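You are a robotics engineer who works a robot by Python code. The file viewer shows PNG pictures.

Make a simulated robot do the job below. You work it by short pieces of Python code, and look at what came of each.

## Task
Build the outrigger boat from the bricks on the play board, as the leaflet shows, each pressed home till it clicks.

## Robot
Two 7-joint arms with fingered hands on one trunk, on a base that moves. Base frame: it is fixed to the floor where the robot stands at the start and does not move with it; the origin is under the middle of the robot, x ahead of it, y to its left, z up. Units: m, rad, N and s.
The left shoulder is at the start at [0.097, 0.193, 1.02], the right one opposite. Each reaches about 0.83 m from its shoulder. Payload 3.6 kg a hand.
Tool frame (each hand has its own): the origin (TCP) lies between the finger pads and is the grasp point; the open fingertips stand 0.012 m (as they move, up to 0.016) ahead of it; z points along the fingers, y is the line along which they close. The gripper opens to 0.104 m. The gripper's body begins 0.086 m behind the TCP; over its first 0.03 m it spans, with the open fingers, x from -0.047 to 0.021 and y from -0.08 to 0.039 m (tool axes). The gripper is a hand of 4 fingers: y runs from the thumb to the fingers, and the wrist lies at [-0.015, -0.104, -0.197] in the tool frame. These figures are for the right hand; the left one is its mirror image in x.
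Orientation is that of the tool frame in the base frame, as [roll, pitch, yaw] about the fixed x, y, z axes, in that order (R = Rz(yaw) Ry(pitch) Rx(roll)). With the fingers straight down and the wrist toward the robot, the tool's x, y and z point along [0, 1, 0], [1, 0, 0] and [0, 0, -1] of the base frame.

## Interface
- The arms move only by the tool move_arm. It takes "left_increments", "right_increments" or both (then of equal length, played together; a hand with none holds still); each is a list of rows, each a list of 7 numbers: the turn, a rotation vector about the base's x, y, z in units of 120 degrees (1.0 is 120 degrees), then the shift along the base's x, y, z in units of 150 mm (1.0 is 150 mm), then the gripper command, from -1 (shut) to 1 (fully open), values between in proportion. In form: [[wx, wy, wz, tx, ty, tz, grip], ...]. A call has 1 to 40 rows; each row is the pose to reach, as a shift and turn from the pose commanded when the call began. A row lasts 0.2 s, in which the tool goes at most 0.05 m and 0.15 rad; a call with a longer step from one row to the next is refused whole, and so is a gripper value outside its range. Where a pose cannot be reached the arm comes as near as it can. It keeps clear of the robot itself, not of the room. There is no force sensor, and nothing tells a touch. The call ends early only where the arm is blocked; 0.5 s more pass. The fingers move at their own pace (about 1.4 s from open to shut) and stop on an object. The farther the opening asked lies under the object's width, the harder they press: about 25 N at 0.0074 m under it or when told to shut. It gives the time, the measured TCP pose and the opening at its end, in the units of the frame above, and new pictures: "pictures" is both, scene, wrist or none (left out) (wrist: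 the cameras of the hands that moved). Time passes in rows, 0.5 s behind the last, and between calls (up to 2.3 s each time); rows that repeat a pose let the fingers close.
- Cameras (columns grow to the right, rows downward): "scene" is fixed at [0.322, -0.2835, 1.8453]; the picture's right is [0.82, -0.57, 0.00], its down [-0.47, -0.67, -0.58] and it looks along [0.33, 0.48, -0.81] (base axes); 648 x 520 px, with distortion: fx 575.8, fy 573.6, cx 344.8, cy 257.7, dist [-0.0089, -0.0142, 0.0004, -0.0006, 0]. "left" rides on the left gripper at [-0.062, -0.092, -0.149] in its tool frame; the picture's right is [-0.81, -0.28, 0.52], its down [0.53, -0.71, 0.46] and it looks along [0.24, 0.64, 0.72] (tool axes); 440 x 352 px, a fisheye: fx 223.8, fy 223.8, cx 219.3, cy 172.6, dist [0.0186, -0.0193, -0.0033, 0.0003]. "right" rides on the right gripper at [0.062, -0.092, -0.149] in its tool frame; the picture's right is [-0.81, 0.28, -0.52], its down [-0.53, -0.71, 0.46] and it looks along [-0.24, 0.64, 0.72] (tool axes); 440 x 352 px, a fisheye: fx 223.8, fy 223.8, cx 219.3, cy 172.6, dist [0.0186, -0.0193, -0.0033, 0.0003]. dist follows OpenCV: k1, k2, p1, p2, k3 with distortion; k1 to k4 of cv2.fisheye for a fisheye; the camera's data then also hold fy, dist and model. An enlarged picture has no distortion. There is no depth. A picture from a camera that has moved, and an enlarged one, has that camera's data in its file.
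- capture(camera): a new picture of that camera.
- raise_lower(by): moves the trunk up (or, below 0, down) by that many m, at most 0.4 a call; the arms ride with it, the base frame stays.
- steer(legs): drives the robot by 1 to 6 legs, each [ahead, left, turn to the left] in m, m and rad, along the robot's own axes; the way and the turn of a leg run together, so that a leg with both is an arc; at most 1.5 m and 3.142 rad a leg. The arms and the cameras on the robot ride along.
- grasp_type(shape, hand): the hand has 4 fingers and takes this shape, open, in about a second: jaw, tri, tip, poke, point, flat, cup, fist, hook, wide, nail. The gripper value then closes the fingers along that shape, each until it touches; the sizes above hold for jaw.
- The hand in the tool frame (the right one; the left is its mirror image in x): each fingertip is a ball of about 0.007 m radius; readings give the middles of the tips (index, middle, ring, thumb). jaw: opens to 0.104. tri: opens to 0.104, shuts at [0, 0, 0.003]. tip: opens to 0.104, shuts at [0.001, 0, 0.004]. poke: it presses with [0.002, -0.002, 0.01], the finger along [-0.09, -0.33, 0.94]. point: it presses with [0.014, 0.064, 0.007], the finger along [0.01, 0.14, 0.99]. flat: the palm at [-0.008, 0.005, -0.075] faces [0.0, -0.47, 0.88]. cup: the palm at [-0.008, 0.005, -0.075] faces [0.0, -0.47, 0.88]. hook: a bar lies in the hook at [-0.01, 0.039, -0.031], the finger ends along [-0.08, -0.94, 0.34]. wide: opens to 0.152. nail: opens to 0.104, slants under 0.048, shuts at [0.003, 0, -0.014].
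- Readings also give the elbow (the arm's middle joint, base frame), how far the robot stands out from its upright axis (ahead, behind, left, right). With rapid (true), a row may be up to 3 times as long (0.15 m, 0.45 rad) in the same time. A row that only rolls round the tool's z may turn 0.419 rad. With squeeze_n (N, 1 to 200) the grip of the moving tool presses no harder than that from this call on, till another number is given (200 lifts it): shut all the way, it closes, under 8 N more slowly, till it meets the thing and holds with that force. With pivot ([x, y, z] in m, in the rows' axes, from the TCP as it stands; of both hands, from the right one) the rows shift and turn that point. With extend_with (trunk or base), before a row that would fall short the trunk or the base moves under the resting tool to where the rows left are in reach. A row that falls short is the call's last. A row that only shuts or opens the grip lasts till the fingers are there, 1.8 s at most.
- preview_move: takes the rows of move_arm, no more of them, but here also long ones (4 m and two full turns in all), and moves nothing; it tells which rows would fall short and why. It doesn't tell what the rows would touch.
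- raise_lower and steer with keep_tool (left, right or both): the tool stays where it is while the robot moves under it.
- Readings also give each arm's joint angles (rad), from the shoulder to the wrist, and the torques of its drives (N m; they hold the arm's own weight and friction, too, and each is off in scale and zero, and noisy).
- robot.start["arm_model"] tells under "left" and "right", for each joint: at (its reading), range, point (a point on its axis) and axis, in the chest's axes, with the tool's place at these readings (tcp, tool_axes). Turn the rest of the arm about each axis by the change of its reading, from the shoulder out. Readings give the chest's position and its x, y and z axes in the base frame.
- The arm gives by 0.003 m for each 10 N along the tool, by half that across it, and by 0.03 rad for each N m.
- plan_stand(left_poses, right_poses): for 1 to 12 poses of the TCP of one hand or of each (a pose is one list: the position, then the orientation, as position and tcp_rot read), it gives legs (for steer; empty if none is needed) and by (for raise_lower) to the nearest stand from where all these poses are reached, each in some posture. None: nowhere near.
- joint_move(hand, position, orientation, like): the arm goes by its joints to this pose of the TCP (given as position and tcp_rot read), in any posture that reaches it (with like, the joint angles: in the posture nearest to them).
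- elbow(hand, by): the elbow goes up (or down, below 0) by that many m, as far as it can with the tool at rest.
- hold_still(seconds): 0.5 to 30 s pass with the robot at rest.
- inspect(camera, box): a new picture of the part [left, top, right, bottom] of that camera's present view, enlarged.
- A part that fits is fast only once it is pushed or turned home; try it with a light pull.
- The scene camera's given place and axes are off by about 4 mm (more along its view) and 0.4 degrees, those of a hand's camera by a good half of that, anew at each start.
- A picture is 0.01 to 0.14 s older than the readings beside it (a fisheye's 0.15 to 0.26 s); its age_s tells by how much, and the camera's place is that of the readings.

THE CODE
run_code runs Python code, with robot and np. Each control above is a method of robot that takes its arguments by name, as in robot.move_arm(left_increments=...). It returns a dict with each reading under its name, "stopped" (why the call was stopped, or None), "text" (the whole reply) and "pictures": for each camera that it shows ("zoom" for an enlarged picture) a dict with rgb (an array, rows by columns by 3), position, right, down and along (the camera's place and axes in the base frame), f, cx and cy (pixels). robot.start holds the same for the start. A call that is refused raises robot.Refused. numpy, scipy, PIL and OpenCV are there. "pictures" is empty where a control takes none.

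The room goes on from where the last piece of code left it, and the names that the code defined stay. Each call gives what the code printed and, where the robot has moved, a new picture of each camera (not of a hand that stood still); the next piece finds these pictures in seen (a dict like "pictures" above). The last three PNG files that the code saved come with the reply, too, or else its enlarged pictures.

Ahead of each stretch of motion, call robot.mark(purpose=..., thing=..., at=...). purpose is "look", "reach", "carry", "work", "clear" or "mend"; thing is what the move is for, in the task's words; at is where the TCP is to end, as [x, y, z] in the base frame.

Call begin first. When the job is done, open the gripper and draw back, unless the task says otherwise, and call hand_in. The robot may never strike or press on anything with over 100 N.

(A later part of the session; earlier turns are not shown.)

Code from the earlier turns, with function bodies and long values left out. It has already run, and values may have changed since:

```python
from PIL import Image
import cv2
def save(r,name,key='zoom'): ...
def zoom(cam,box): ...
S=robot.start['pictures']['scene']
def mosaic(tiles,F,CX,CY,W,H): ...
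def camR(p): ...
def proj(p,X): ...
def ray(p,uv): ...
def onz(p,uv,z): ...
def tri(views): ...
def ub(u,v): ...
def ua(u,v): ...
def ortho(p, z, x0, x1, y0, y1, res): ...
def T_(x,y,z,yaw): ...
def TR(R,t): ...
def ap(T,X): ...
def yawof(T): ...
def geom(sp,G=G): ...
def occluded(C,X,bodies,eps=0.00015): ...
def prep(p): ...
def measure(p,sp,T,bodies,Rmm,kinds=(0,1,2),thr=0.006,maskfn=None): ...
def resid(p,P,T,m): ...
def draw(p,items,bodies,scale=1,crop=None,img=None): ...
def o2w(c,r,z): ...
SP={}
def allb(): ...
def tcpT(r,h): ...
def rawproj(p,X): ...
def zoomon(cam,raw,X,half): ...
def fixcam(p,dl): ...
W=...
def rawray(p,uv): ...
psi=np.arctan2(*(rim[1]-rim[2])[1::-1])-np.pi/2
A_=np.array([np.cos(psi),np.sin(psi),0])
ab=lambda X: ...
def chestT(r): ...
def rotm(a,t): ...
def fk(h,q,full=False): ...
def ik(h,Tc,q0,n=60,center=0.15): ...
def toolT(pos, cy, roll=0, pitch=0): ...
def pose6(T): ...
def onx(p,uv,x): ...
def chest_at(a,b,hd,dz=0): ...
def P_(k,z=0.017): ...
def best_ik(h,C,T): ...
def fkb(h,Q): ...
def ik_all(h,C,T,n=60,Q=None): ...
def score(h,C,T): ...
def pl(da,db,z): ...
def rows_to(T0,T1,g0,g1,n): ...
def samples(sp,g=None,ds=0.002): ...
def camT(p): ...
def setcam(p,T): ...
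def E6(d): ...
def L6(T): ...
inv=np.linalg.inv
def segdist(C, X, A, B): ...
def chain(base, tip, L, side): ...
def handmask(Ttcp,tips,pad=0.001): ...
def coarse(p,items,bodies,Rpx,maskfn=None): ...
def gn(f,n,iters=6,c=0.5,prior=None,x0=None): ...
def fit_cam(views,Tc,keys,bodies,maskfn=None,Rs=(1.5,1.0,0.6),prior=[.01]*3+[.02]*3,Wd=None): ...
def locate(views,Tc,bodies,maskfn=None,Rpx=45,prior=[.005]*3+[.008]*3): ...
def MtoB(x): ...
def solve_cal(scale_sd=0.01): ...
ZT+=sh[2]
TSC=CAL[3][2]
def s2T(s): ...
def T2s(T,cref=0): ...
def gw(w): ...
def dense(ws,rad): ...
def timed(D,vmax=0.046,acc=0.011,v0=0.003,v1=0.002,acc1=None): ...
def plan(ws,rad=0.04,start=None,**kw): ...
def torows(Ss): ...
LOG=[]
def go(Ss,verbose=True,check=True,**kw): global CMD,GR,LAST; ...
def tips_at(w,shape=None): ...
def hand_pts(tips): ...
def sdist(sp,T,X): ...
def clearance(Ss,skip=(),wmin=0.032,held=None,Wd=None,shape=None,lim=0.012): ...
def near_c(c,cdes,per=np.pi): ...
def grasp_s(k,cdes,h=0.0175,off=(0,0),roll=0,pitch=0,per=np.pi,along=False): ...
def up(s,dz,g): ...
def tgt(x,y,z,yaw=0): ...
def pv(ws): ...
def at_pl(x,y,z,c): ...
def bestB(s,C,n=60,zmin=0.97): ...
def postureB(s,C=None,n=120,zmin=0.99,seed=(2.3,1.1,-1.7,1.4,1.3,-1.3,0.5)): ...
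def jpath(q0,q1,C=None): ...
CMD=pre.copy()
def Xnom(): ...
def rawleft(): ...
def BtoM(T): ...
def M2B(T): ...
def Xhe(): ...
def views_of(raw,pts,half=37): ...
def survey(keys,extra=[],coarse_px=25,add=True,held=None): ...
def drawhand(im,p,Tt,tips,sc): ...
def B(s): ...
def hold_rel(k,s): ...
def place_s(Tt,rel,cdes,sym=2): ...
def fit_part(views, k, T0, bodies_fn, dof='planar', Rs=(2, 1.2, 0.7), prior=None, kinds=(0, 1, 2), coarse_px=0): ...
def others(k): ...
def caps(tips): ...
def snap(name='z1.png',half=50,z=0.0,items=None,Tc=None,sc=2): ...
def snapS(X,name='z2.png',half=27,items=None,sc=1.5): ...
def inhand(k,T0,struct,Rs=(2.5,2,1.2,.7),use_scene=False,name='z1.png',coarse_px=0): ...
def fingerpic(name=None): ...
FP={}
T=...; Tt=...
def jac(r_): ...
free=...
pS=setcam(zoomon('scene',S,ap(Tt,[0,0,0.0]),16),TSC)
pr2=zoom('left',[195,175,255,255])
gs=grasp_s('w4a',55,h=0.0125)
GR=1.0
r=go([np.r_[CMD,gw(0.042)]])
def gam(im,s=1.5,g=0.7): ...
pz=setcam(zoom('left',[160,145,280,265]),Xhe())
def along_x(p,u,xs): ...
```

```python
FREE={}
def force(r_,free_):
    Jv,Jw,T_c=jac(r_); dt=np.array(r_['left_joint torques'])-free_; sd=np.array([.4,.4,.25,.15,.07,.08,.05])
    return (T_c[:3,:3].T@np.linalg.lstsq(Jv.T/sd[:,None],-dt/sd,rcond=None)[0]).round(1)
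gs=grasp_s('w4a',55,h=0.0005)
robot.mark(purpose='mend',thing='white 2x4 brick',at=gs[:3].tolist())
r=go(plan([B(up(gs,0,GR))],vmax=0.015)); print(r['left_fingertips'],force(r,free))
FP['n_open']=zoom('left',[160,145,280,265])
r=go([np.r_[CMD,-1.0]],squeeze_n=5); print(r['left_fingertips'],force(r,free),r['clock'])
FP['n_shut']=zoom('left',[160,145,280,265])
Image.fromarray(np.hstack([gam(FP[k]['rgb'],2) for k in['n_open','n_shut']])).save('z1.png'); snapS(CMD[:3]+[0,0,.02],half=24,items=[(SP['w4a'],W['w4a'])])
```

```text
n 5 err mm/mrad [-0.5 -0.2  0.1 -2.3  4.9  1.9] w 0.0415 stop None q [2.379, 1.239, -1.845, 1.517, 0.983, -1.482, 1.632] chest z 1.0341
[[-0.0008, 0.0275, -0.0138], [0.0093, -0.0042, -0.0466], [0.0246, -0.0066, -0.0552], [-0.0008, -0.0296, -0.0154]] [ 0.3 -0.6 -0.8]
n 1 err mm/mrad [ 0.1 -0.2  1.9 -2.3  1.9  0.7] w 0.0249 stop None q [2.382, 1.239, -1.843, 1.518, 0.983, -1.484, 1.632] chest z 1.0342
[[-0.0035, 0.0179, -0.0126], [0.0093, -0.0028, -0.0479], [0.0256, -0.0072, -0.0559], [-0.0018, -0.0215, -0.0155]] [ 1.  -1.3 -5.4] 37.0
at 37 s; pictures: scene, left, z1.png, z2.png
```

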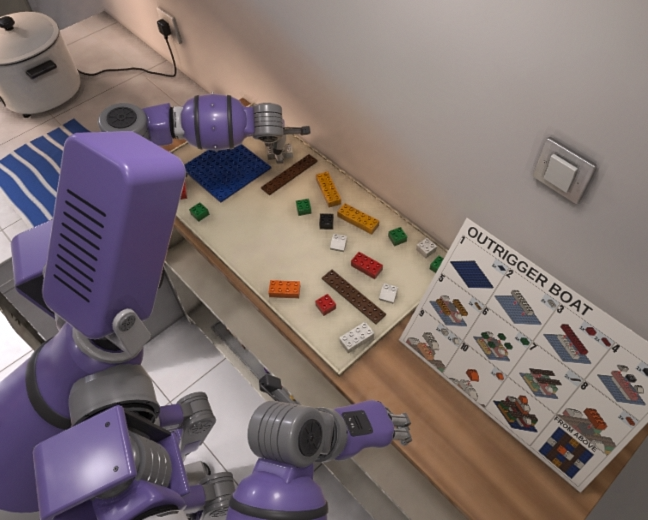

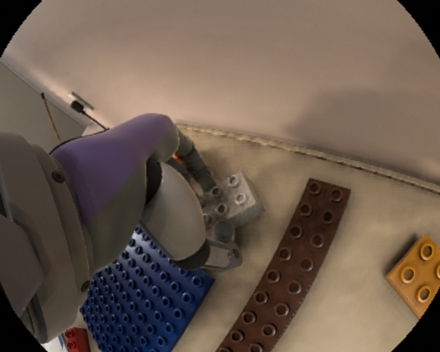

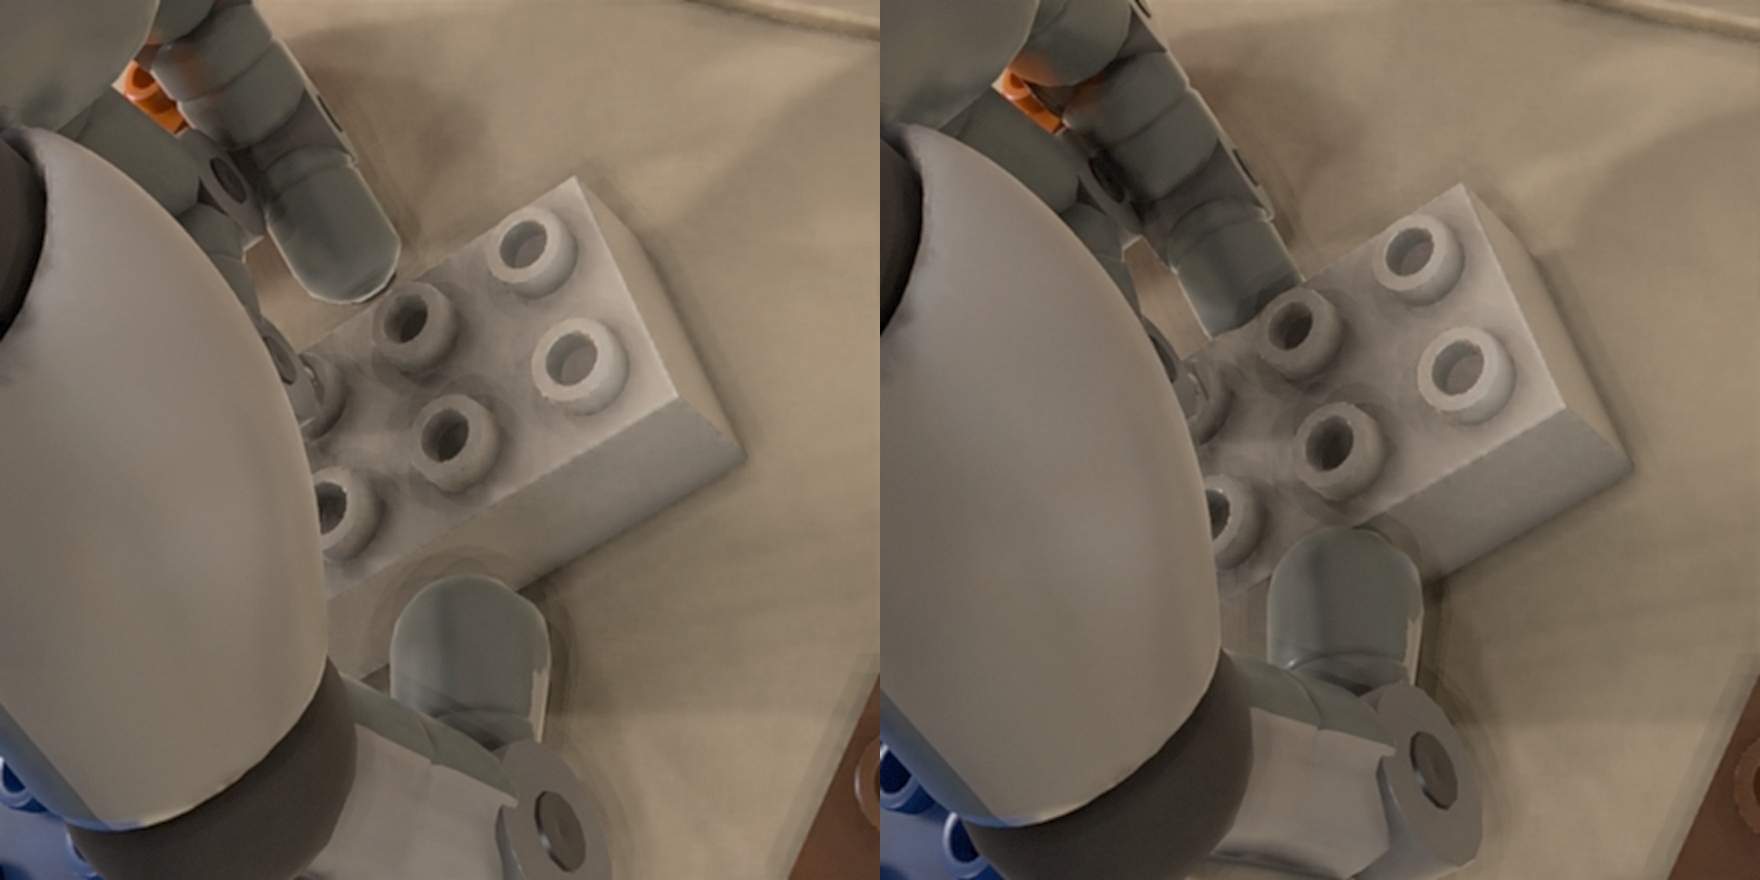

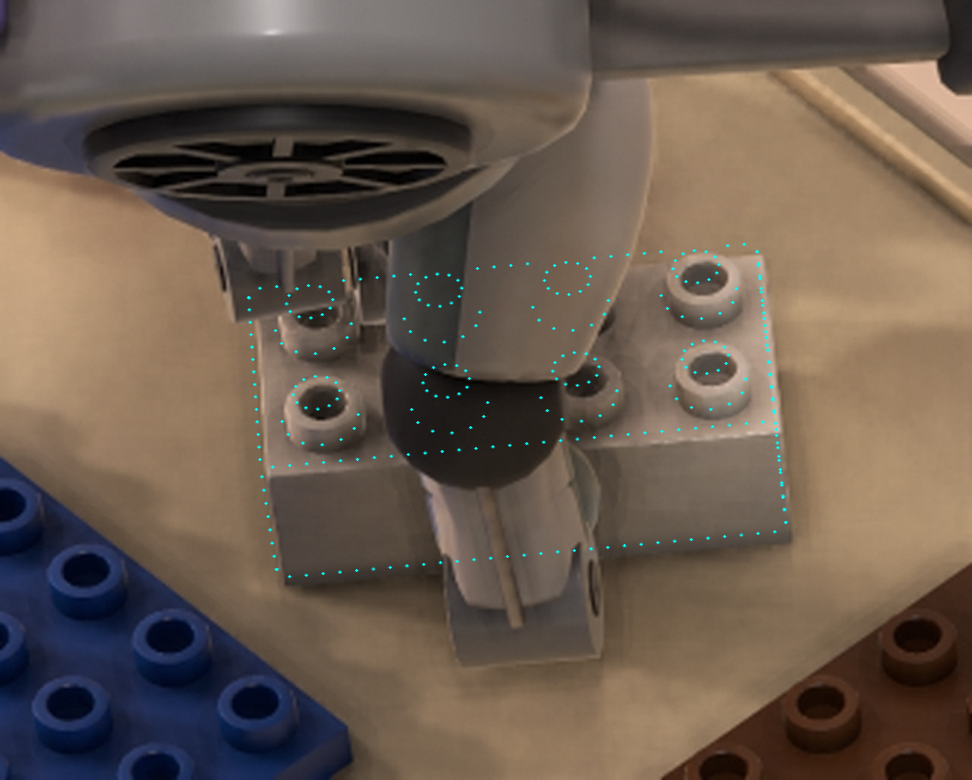

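```python
r=go([np.r_[CMD,gw(0.036)]]); print(r['left_fingertips'],force(r,free),r['clock'])
FP['a']=zoom('left',[160,145,280,265])
r=go([np.r_[CMD,-1.0]],squeeze_n=1.5); print(r['left_fingertips'],force(r,free),r['clock'])
FP['b']=zoom('left',[160,145,280,265])
Image.fromarray(np.hstack([gam(FP[k]['rgb'],2) for k in['a','b']])).save('z1.png')
```

```text
n 1 err mm/mrad [ 0.8  1.1 -0.  -2.3  4.9  1.9] w 0.0365 stop None q [2.381, 1.239, -1.845, 1.517, 0.983, -1.48, 1.632] chest z 1.0341
[[-0.0022, 0.0268, -0.0143], [0.0093, -0.0028, -0.0479], [0.0254, -0.0078, -0.0557], [-0.002, -0.0266, -0.0144]] [-0.2  0.2  0.1] 37.9
n 1 err mm/mrad [-0.7  0.2  1.9 -2.3  2.9  1.9] w 0.0255 stop None q [2.382, 1.239, -1.843, 1.517, 0.983, -1.484, 1.632] chest z 1.0342
[[-0.0018, 0.0198, -0.0132], [0.0093, -0.0028, -0.0479], [0.0251, -0.0069, -0.056], [-0.0023, -0.0232, -0.0132]] [ 0.4 -0.1 -2.6] 38.8
at 39 s; pictures: scene, z1.png
```

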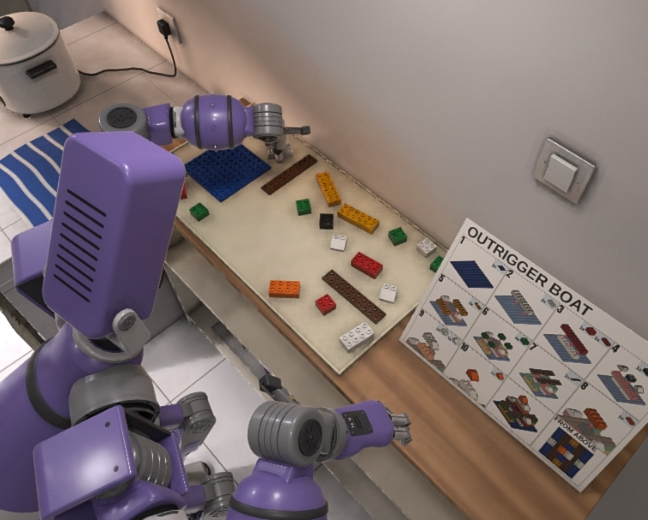

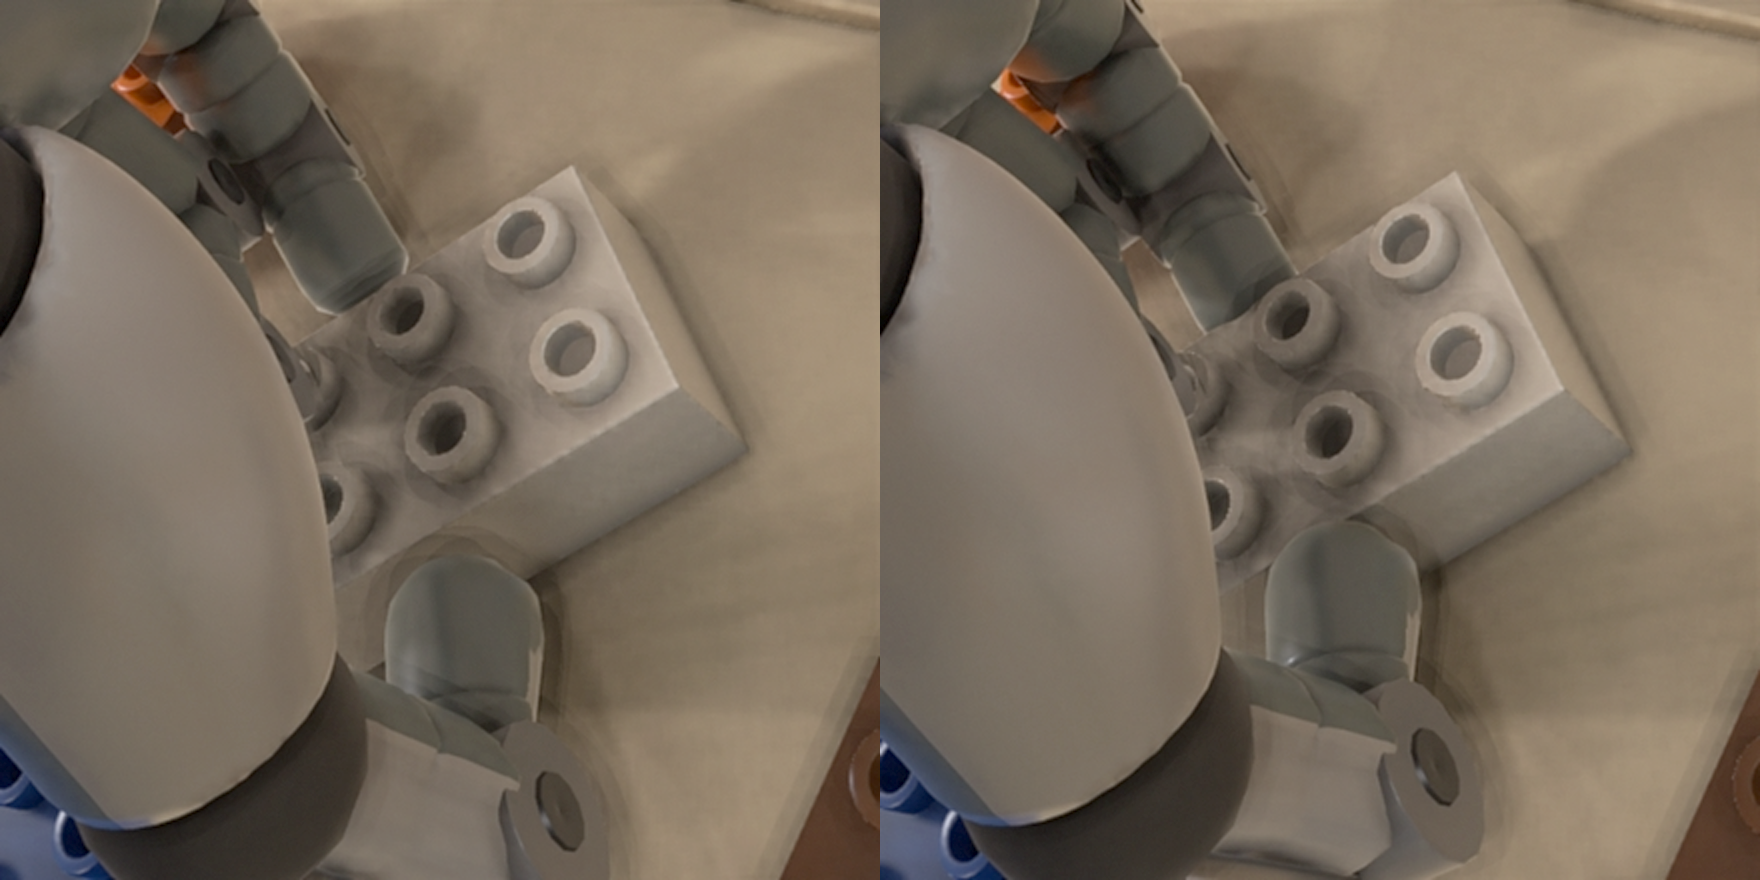

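```python
robot.mark(purpose='carry',thing='white 2x4 brick',at=[0.6824,0.7126,0.83])
r=go(plan([up(CMD,0.003,GR)],vmax=0.002)); print(r['left_fingertips'],force(r,free),r['clock'])
FP['c']=zoom('left',[160,145,280,265])
Image.fromarray(np.hstack([gam(FP[k]['rgb'],2) for k in['b','c']])).save('z2.png')
T,Tt=inhand('w4a',W['w4a'],(['b_a','y6a'],[('plate',pl(.05,-.04,.01)),('plate',pl(-.02,-.04,.01))]),coarse_px=20,use_scene=True)
```

```text
n 2 err mm/mrad [-1.  -1.3  1.6 -3.3  1.9 -0.3] w 0.0257 stop None q [2.386, 1.237, -1.84, 1.518, 0.984, -1.489, 1.628] chest z 1.0342
[[-0.0016, 0.0193, -0.0137], [0.0087, -0.0038, -0.05], [0.0254, -0.0077, -0.0568], [-0.0027, -0.0222, -0.0138]] [-0.8 -1.2 -4. ] 39.7
survey med 0.19 1640 vs pred [ 0.4 -0.6  1.7  1.1 -0.8 -0.6]
part moved [ 0.9 -1.4 -0.6  3.7  0.  39.7] [0.02 0.05 0.06 1.38 1.08 0.96] 0.35 260
tips in brick [[1.4, 19.9, 18.1], [-9.9, -2.7, 54.5], [0.8, -21.7, 18.4]]
tool-cmd [ 1.2 -1.9  0.7 -4.5 -0.8  0.2]
at 40 s; pictures: scene, z2.png, z1.png
```

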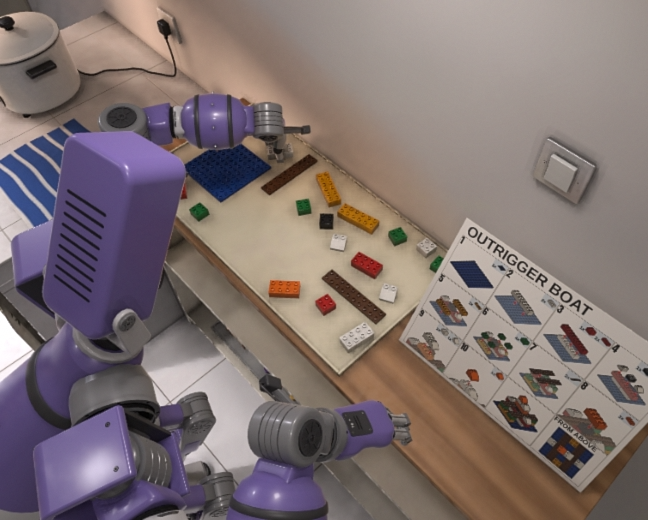

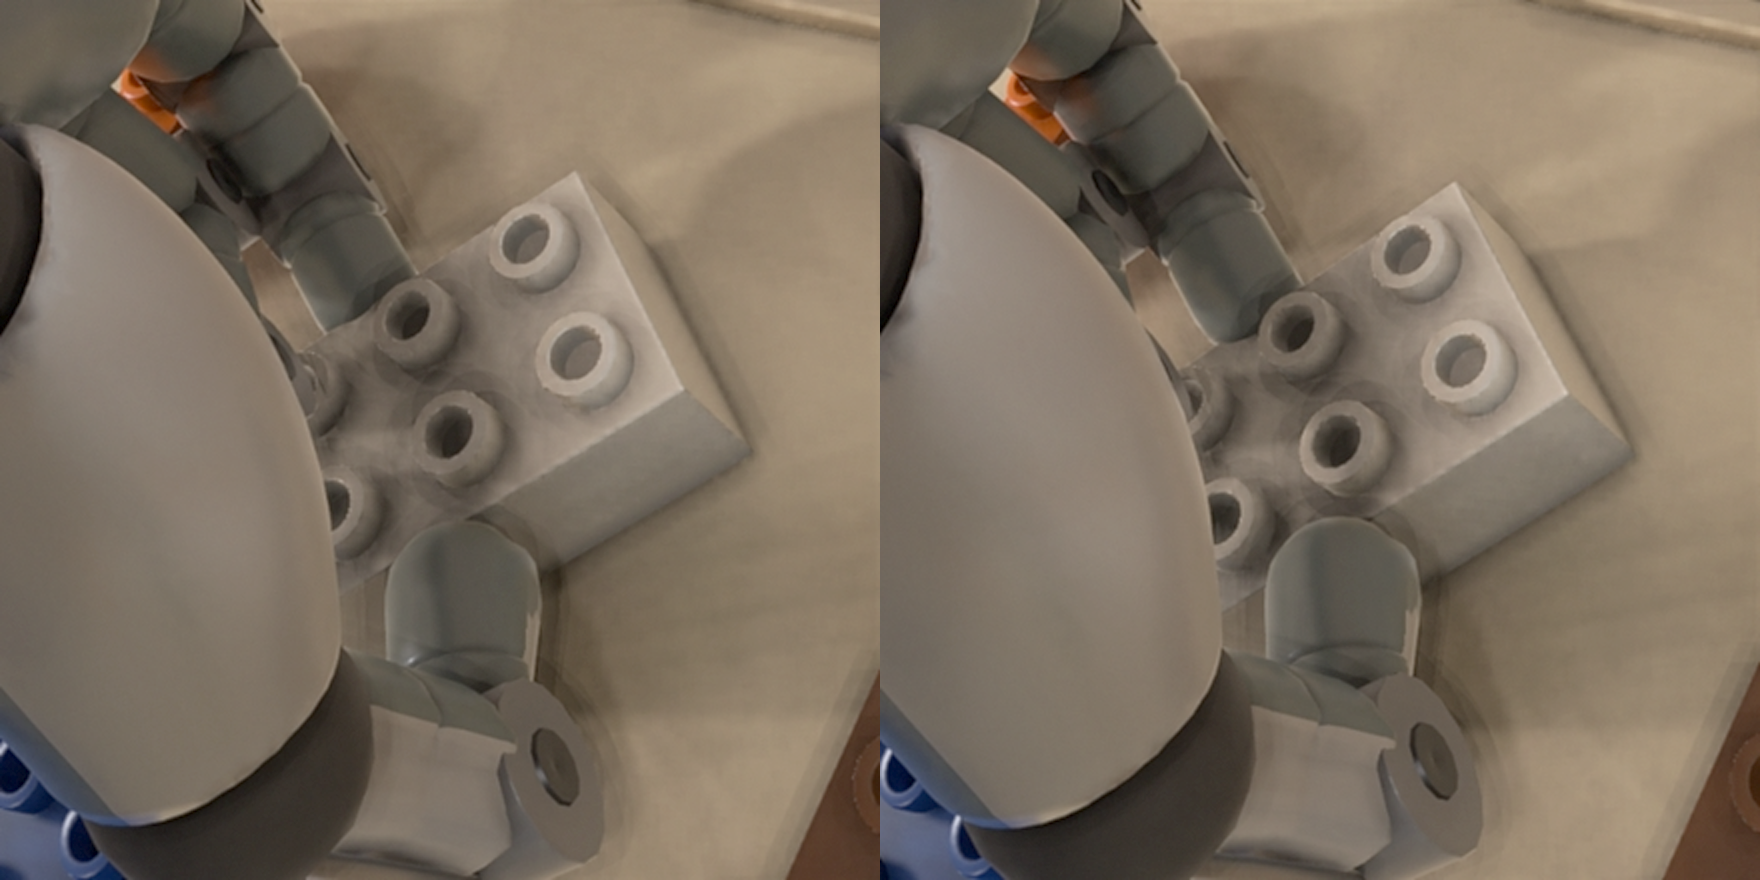

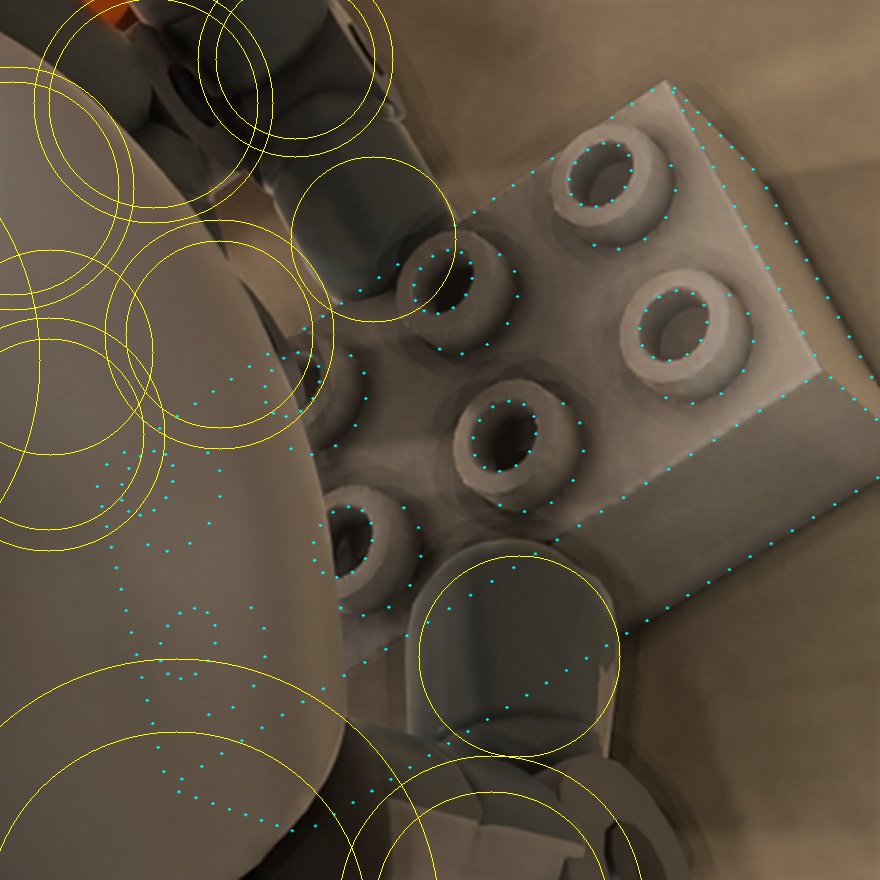

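```python
ims=[FP['c']]
for i in range(2):
    r=robot.hold_still(seconds=1.0); LAST=r; print(r['clock'],r['left_width'],r['left_fingertips'],force(r,free),r['left_position'])
    ims.append(zoom('left',[160,145,280,265]))
d=np.abs(ims[2]['rgb'].astype(int)-ims[0]['rgb']).astype(np.uint8)
Image.fromarray(np.hstack([gam(ims[2]['rgb'],2),gam(np.clip(d.astype(int)*4,0,255).astype(np.uint8),2,1)])).save('z1.png')
Image.fromarray(np.hstack([gam(zoom('left',[200,175,240,215])['rgb'],2,.55),gam(zoom('left',[200,208,245,253])['rgb'],2,.55)])).save('z2.png')
```

```text
40.7 0.0257 [[-0.0016, 0.0193, -0.0137], [0.0082, -0.0038, -0.05], [0.0254, -0.0077, -0.0568], [-0.0035, -0.0234, -0.0136]] [-0.4 -2.3 -6. ] [0.7874, 0.6756, 0.8138]
41.7 0.0257 [[-0.0016, 0.0193, -0.0137], [0.0082, -0.0038, -0.05], [0.0254, -0.0077, -0.0568], [-0.0032, -0.0218, -0.014]] [-0.4 -1.8 -5.2] [0.7873, 0.6758, 0.8134]
at 42 s; pictures: scene, z1.png, z2.png
```

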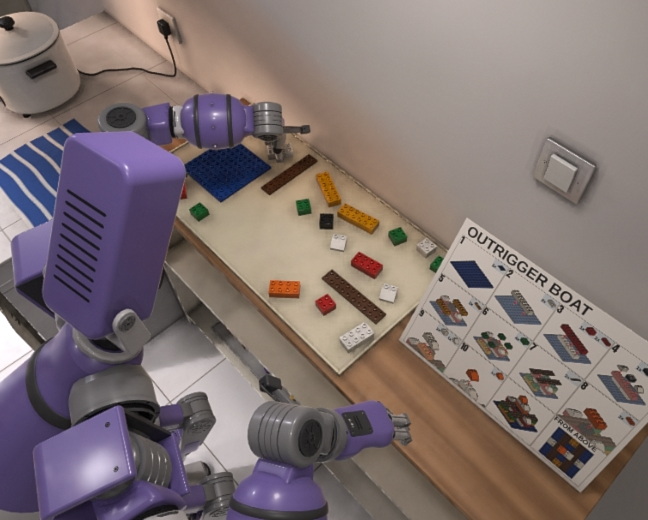

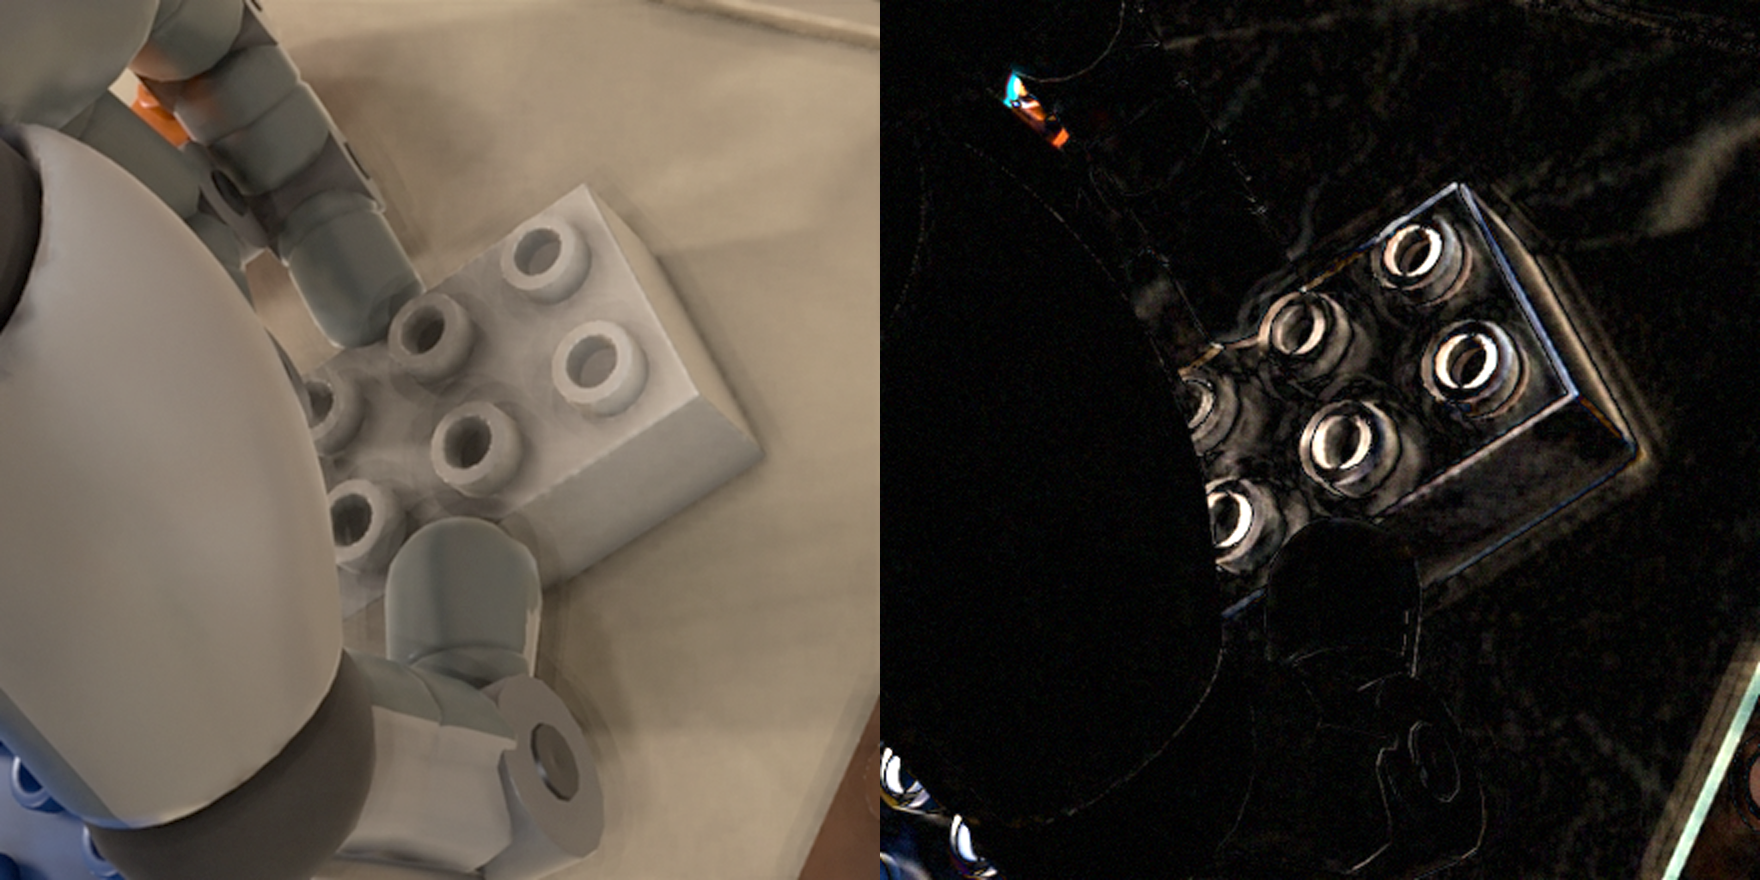

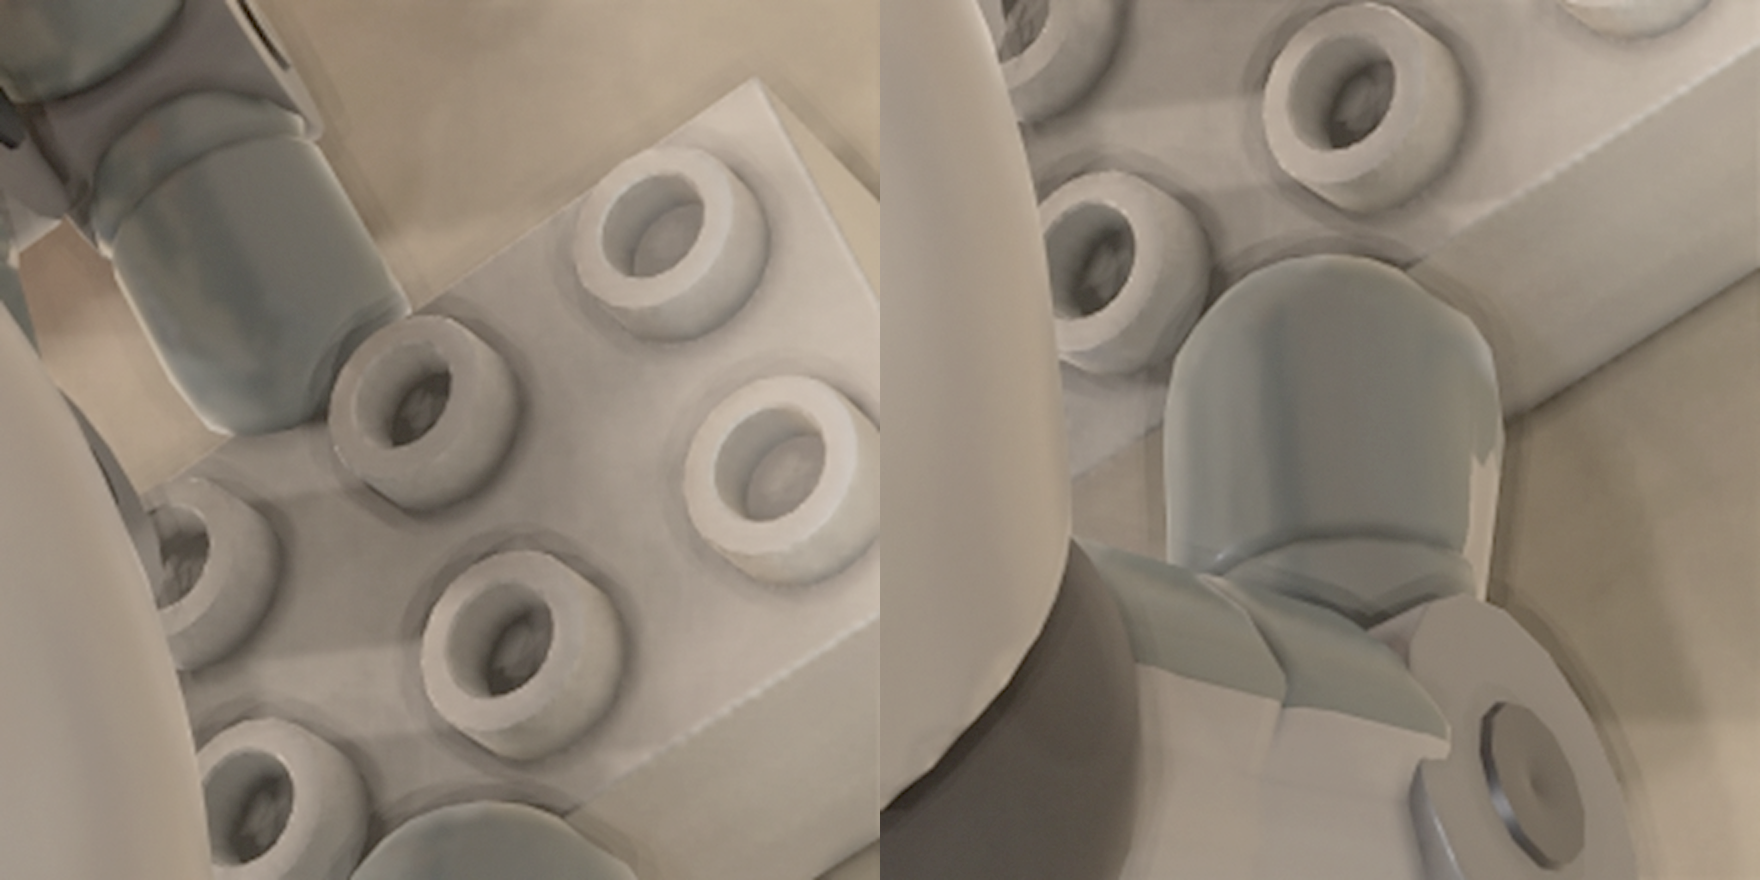

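```python
robot.mark(purpose='mend',thing='white 2x4 brick',at=gs[:3].tolist())
r=go([np.r_[CMD,gw(0.036)]]+list(plan([up(CMD,-0.0045,gw(0.036))],start=np.r_[CMD,gw(0.036)],vmax=0.003))); print(r['left_fingertips'],force(r,free))
r=go([np.r_[CMD,-1.0]]*2,squeeze_n=20); print(r['left_fingertips'],force(r,free),r['clock'])
FP['d']=zoom('left',[160,145,280,265])
r=go(plan([up(CMD,0.006,GR)],vmax=0.004)); print(r['left_fingertips'],force(r,free),r['clock'])
FP['e']=zoom('left',[160,145,280,265])
Image.fromarray(np.hstack([gam(FP[k]['rgb'],2) for k in['d','e']])).save('z1.png'); snapS(CMD[:3]+[0,0,.015],half=24,items=[(SP['w4a'],W['w4a'])])
```

```text
n 3 err mm/mrad [ 0.3  0.7  0.5 -1.3  1.9  1.9] w 0.0353 stop None q [2.375, 1.239, -1.841, 1.515, 0.981, -1.478, 1.632] chest z 1.0342
[[-0.0024, 0.0255, -0.0141], [0.0084, -0.0045, -0.0464], [0.0241, -0.0075, -0.0557], [-0.0015, -0.0255, -0.0146]] [ 0.2 -0.  -1.5]
n 2 err mm/mrad [ 0.6 -0.5  3.9 -2.3 -0.1 -3.3] w 0.023 stop None q [2.379, 1.239, -1.838, 1.517, 0.979, -1.484, 1.632] chest z 1.0343
[[-0.003, 0.0157, -0.0148], [0.0079, -0.0038, -0.0496], [0.0245, -0.0068, -0.0581], [-0.0021, -0.0212, -0.0153]] [ 0.2  0.1 -8.3] 44.1
n 2 err mm/mrad [ 1.1  0.9  4.  -0.3 -4.1  0.9] w 0.0141 stop None q [2.388, 1.239, -1.829, 1.513, 0.986, -1.492, 1.618] chest z 1.0342
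[[-0.0047, 0.006, -0.0207], [0.0087, -0.0032, -0.0529], [0.0244, -0.0067, -0.0615], [-0.0042, -0.0058, -0.0203]] [-1.5  2.1 -9.5] 45.0
at 45 s; pictures: scene, left, z1.png, z2.png
```

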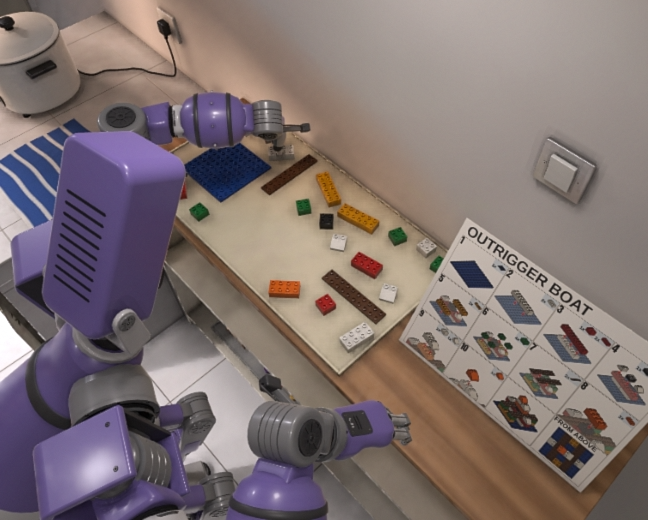

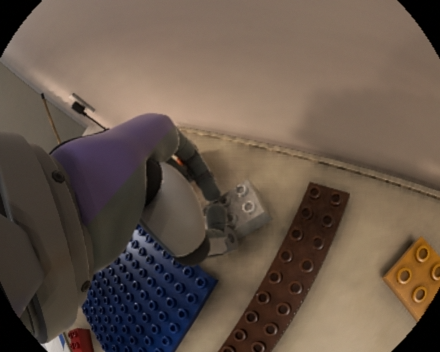

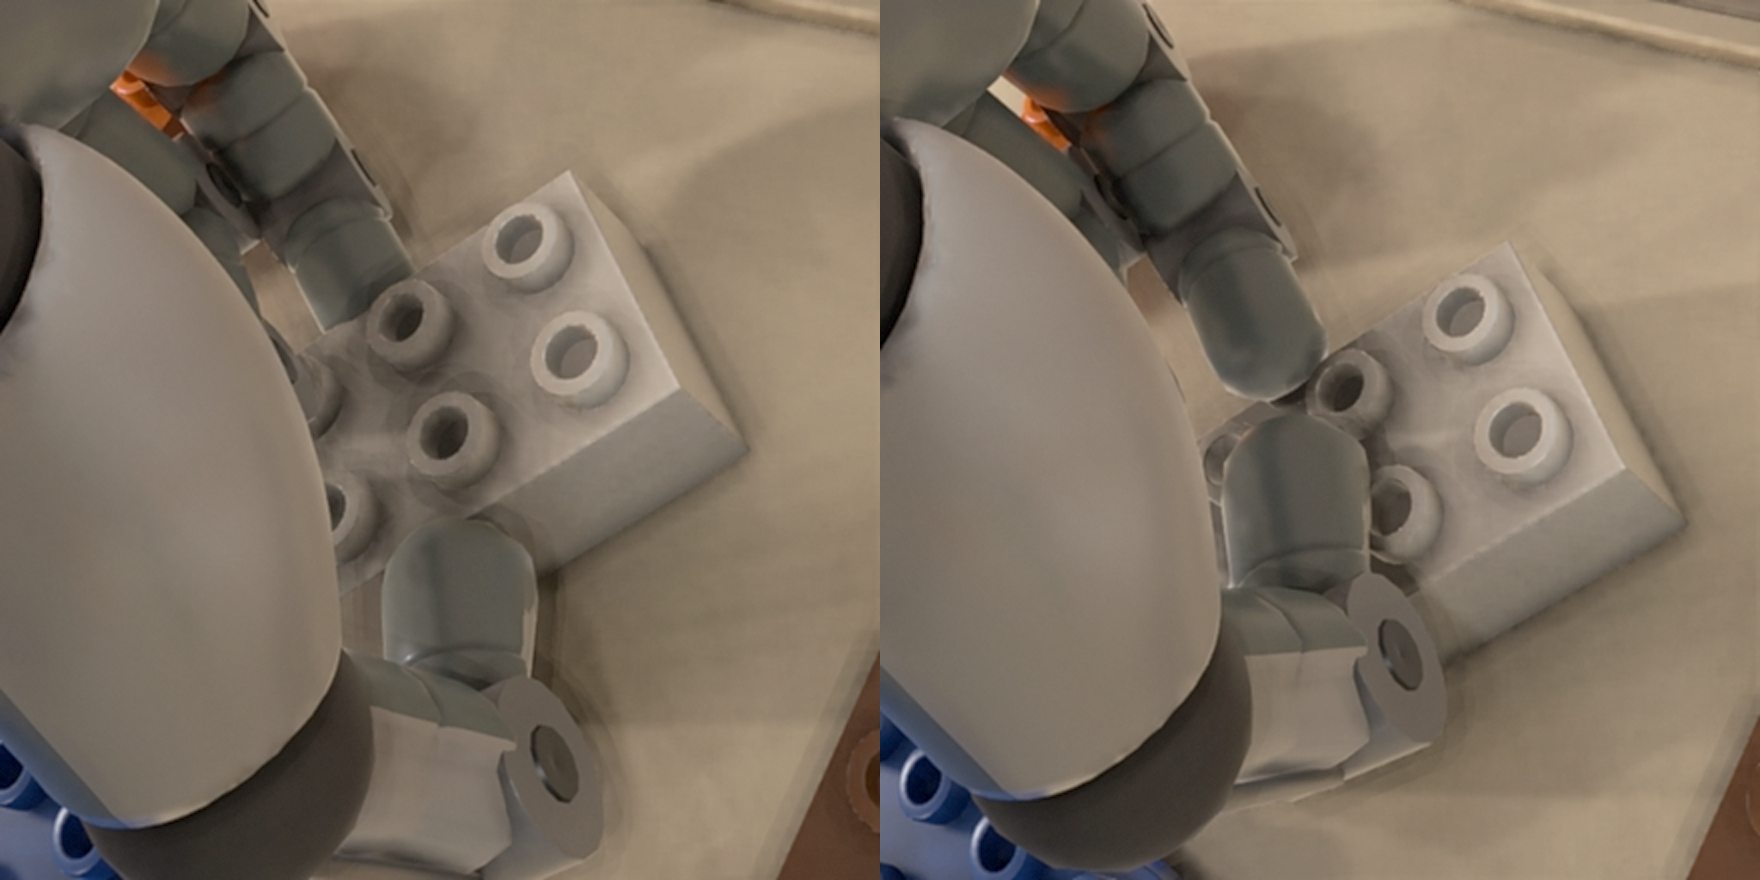

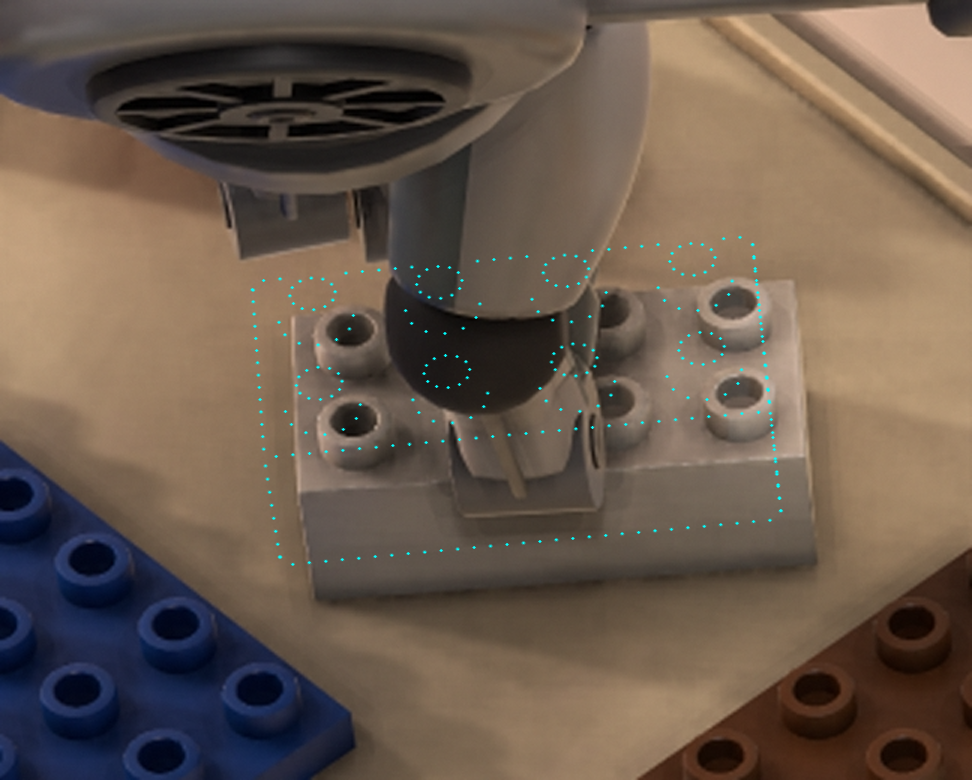

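```python
robot.mark(purpose='mend',thing='white 2x4 brick',at=gs[:3].tolist())
r=go(plan([np.r_[CMD[:2],CMD[2]+0.012,CMD[3:],-0.6],np.r_[CMD[:2],ZT+0.045,CMD[3:],0.2]],0.002)); print(r['left_fingertips'],force(r,free))
def refit(k,scene=True,hand=None,coarse_px=30):
    vs=[]
    Tt=BtoM(tcpT(LAST,'left')); mk=handmask(Tt,LAST['left_fingertips'],0.003)
    if scene: vs.append((setcam(zoomon('scene',S,W[k][:3,3]+[0,0,.01],54),TSC),mk))
    if hand is not None: vs.append((setcam(zoomon('left',rawleft(),W[k][:3,3]+[0,0,.015],55),hand),mk))
    T,sd,rr=fit_part(vs,k,W[k],others(k),Rs=(3,2,1.2,.7),coarse_px=coarse_px); print(k,'moved',(L6(inv(W[k])@T)*1e3).round(1)[[0,1,5]],np.median(abs(rr)).round(2),len(rr)); W[k]=T
    return vs
vs=refit('w4a'); Image.fromarray(draw(vs[0][0],allb(),allb(),1.5)).save('z1.png')
print(ab(W['w4a'][:3,3]),np.degrees(yawof(W['w4a'])-psi))
g2=grasp_s('w4a',-35,h=0.0125,along=True); print(clearance([up(g2,z,gw(0.074)) for z in(0,.01,.02,.04)],shape='tri',lim=0.02))
```

```text
n 4 err mm/mrad [ 0.8  0.7 -0.2 -1.3  0.9 -0.3] w 0.0578 stop None q [2.478, 1.237, -1.833, 1.513, 1.012, -1.564, 1.566] chest z 1.035
[[0.0003, 0.0359, -0.0063], [0.009, -0.0042, -0.0471], [0.0249, -0.0072, -0.055], [0.0002, -0.036, -0.0071]] [ 0.4 -0.5 -0.7]
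w4a moved [  3.9  -8.1 -21.2] 0.28 201
[[0.8803 0.5388]] -37.34446756802797
{'wall': 13.2, 'plate': 5.3, 'w4a': 4.7, 'b_a': 6.8}
at 46 s; pictures: scene, left, z1.png
```

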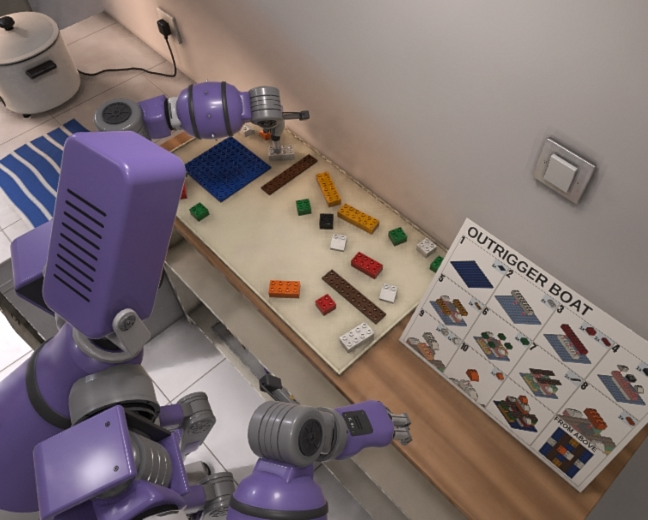

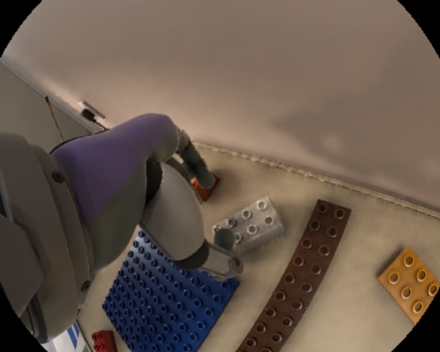

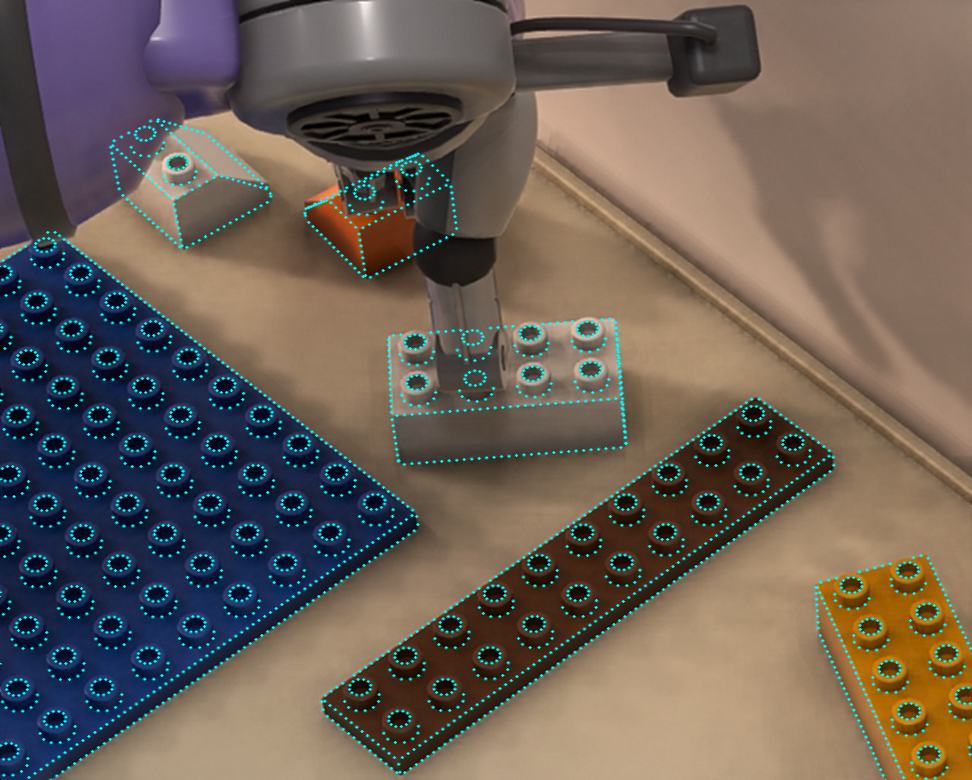

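```python
r=robot.grasp_type(shape='tri',hand='left'); LAST=r; GR=1.0; SHAPE='tri'
g74=gw(0.074); m=up(g2,0.045,g74); m[:3]-=A_*0.02; m[3]=(CMD[3]+g2[3])/2
S1=plan([B(m),B(up(g2,0.035,g74)),B(up(g2,0,g74))],0.02); print(clearance(S1))
robot.mark(purpose='mend',thing='white 2x4 brick',at=g2[:3].tolist())
r=go(S1,squeeze_n=200); free=np.array(r['left_joint torques']); print(r['left_fingertips'])
def side(half=22): return setcam(zoomon('scene',S,W['w4a'][:3,3]+[0,0,.018],half),TSC)
ims=[side()]
r=go([np.r_[CMD,gw(w_)] for w_ in(0.069,0.064,0.060)]); print(r['left_fingertips'],force(r,free)); ims.append(side())
Image.fromarray(np.hstack([gam(p['rgb'],1.5) for p in ims])).save('z1.png')
```

```text
{'plate': 3.8, 'w4a': 3.2, 'b_a': 8.2}
n 17 err mm/mrad [ 0.8 -0.2 -0.3  5.7 -0.3 -2.7] w 0.0739 stop None q [2.344, 1.408, -1.754, 1.278, 1.918, -0.946, -0.529] chest z 1.035
[[-0.008, 0.0439, 0.0044], [0.009, 0.0438, 0.0037], [0.0249, -0.0072, -0.055], [0.0004, -0.0451, 0.0028]]
n 3 err mm/mrad [ 0.6 -0.3  2.6 -3.3 -0.3 -4.7] w 0.0574 stop None q [2.346, 1.407, -1.751, 1.272, 1.923, -0.953, -0.539] chest z 1.035
[[-0.009, 0.0368, 0.0043], [0.0086, 0.0364, 0.0037], [0.0249, -0.0069, -0.0604], [0.0003, -0.0347, 0.0036]] [ 0.4  1.6 -4.2]
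at 53 s; pictures: scene, left, z1.png
```

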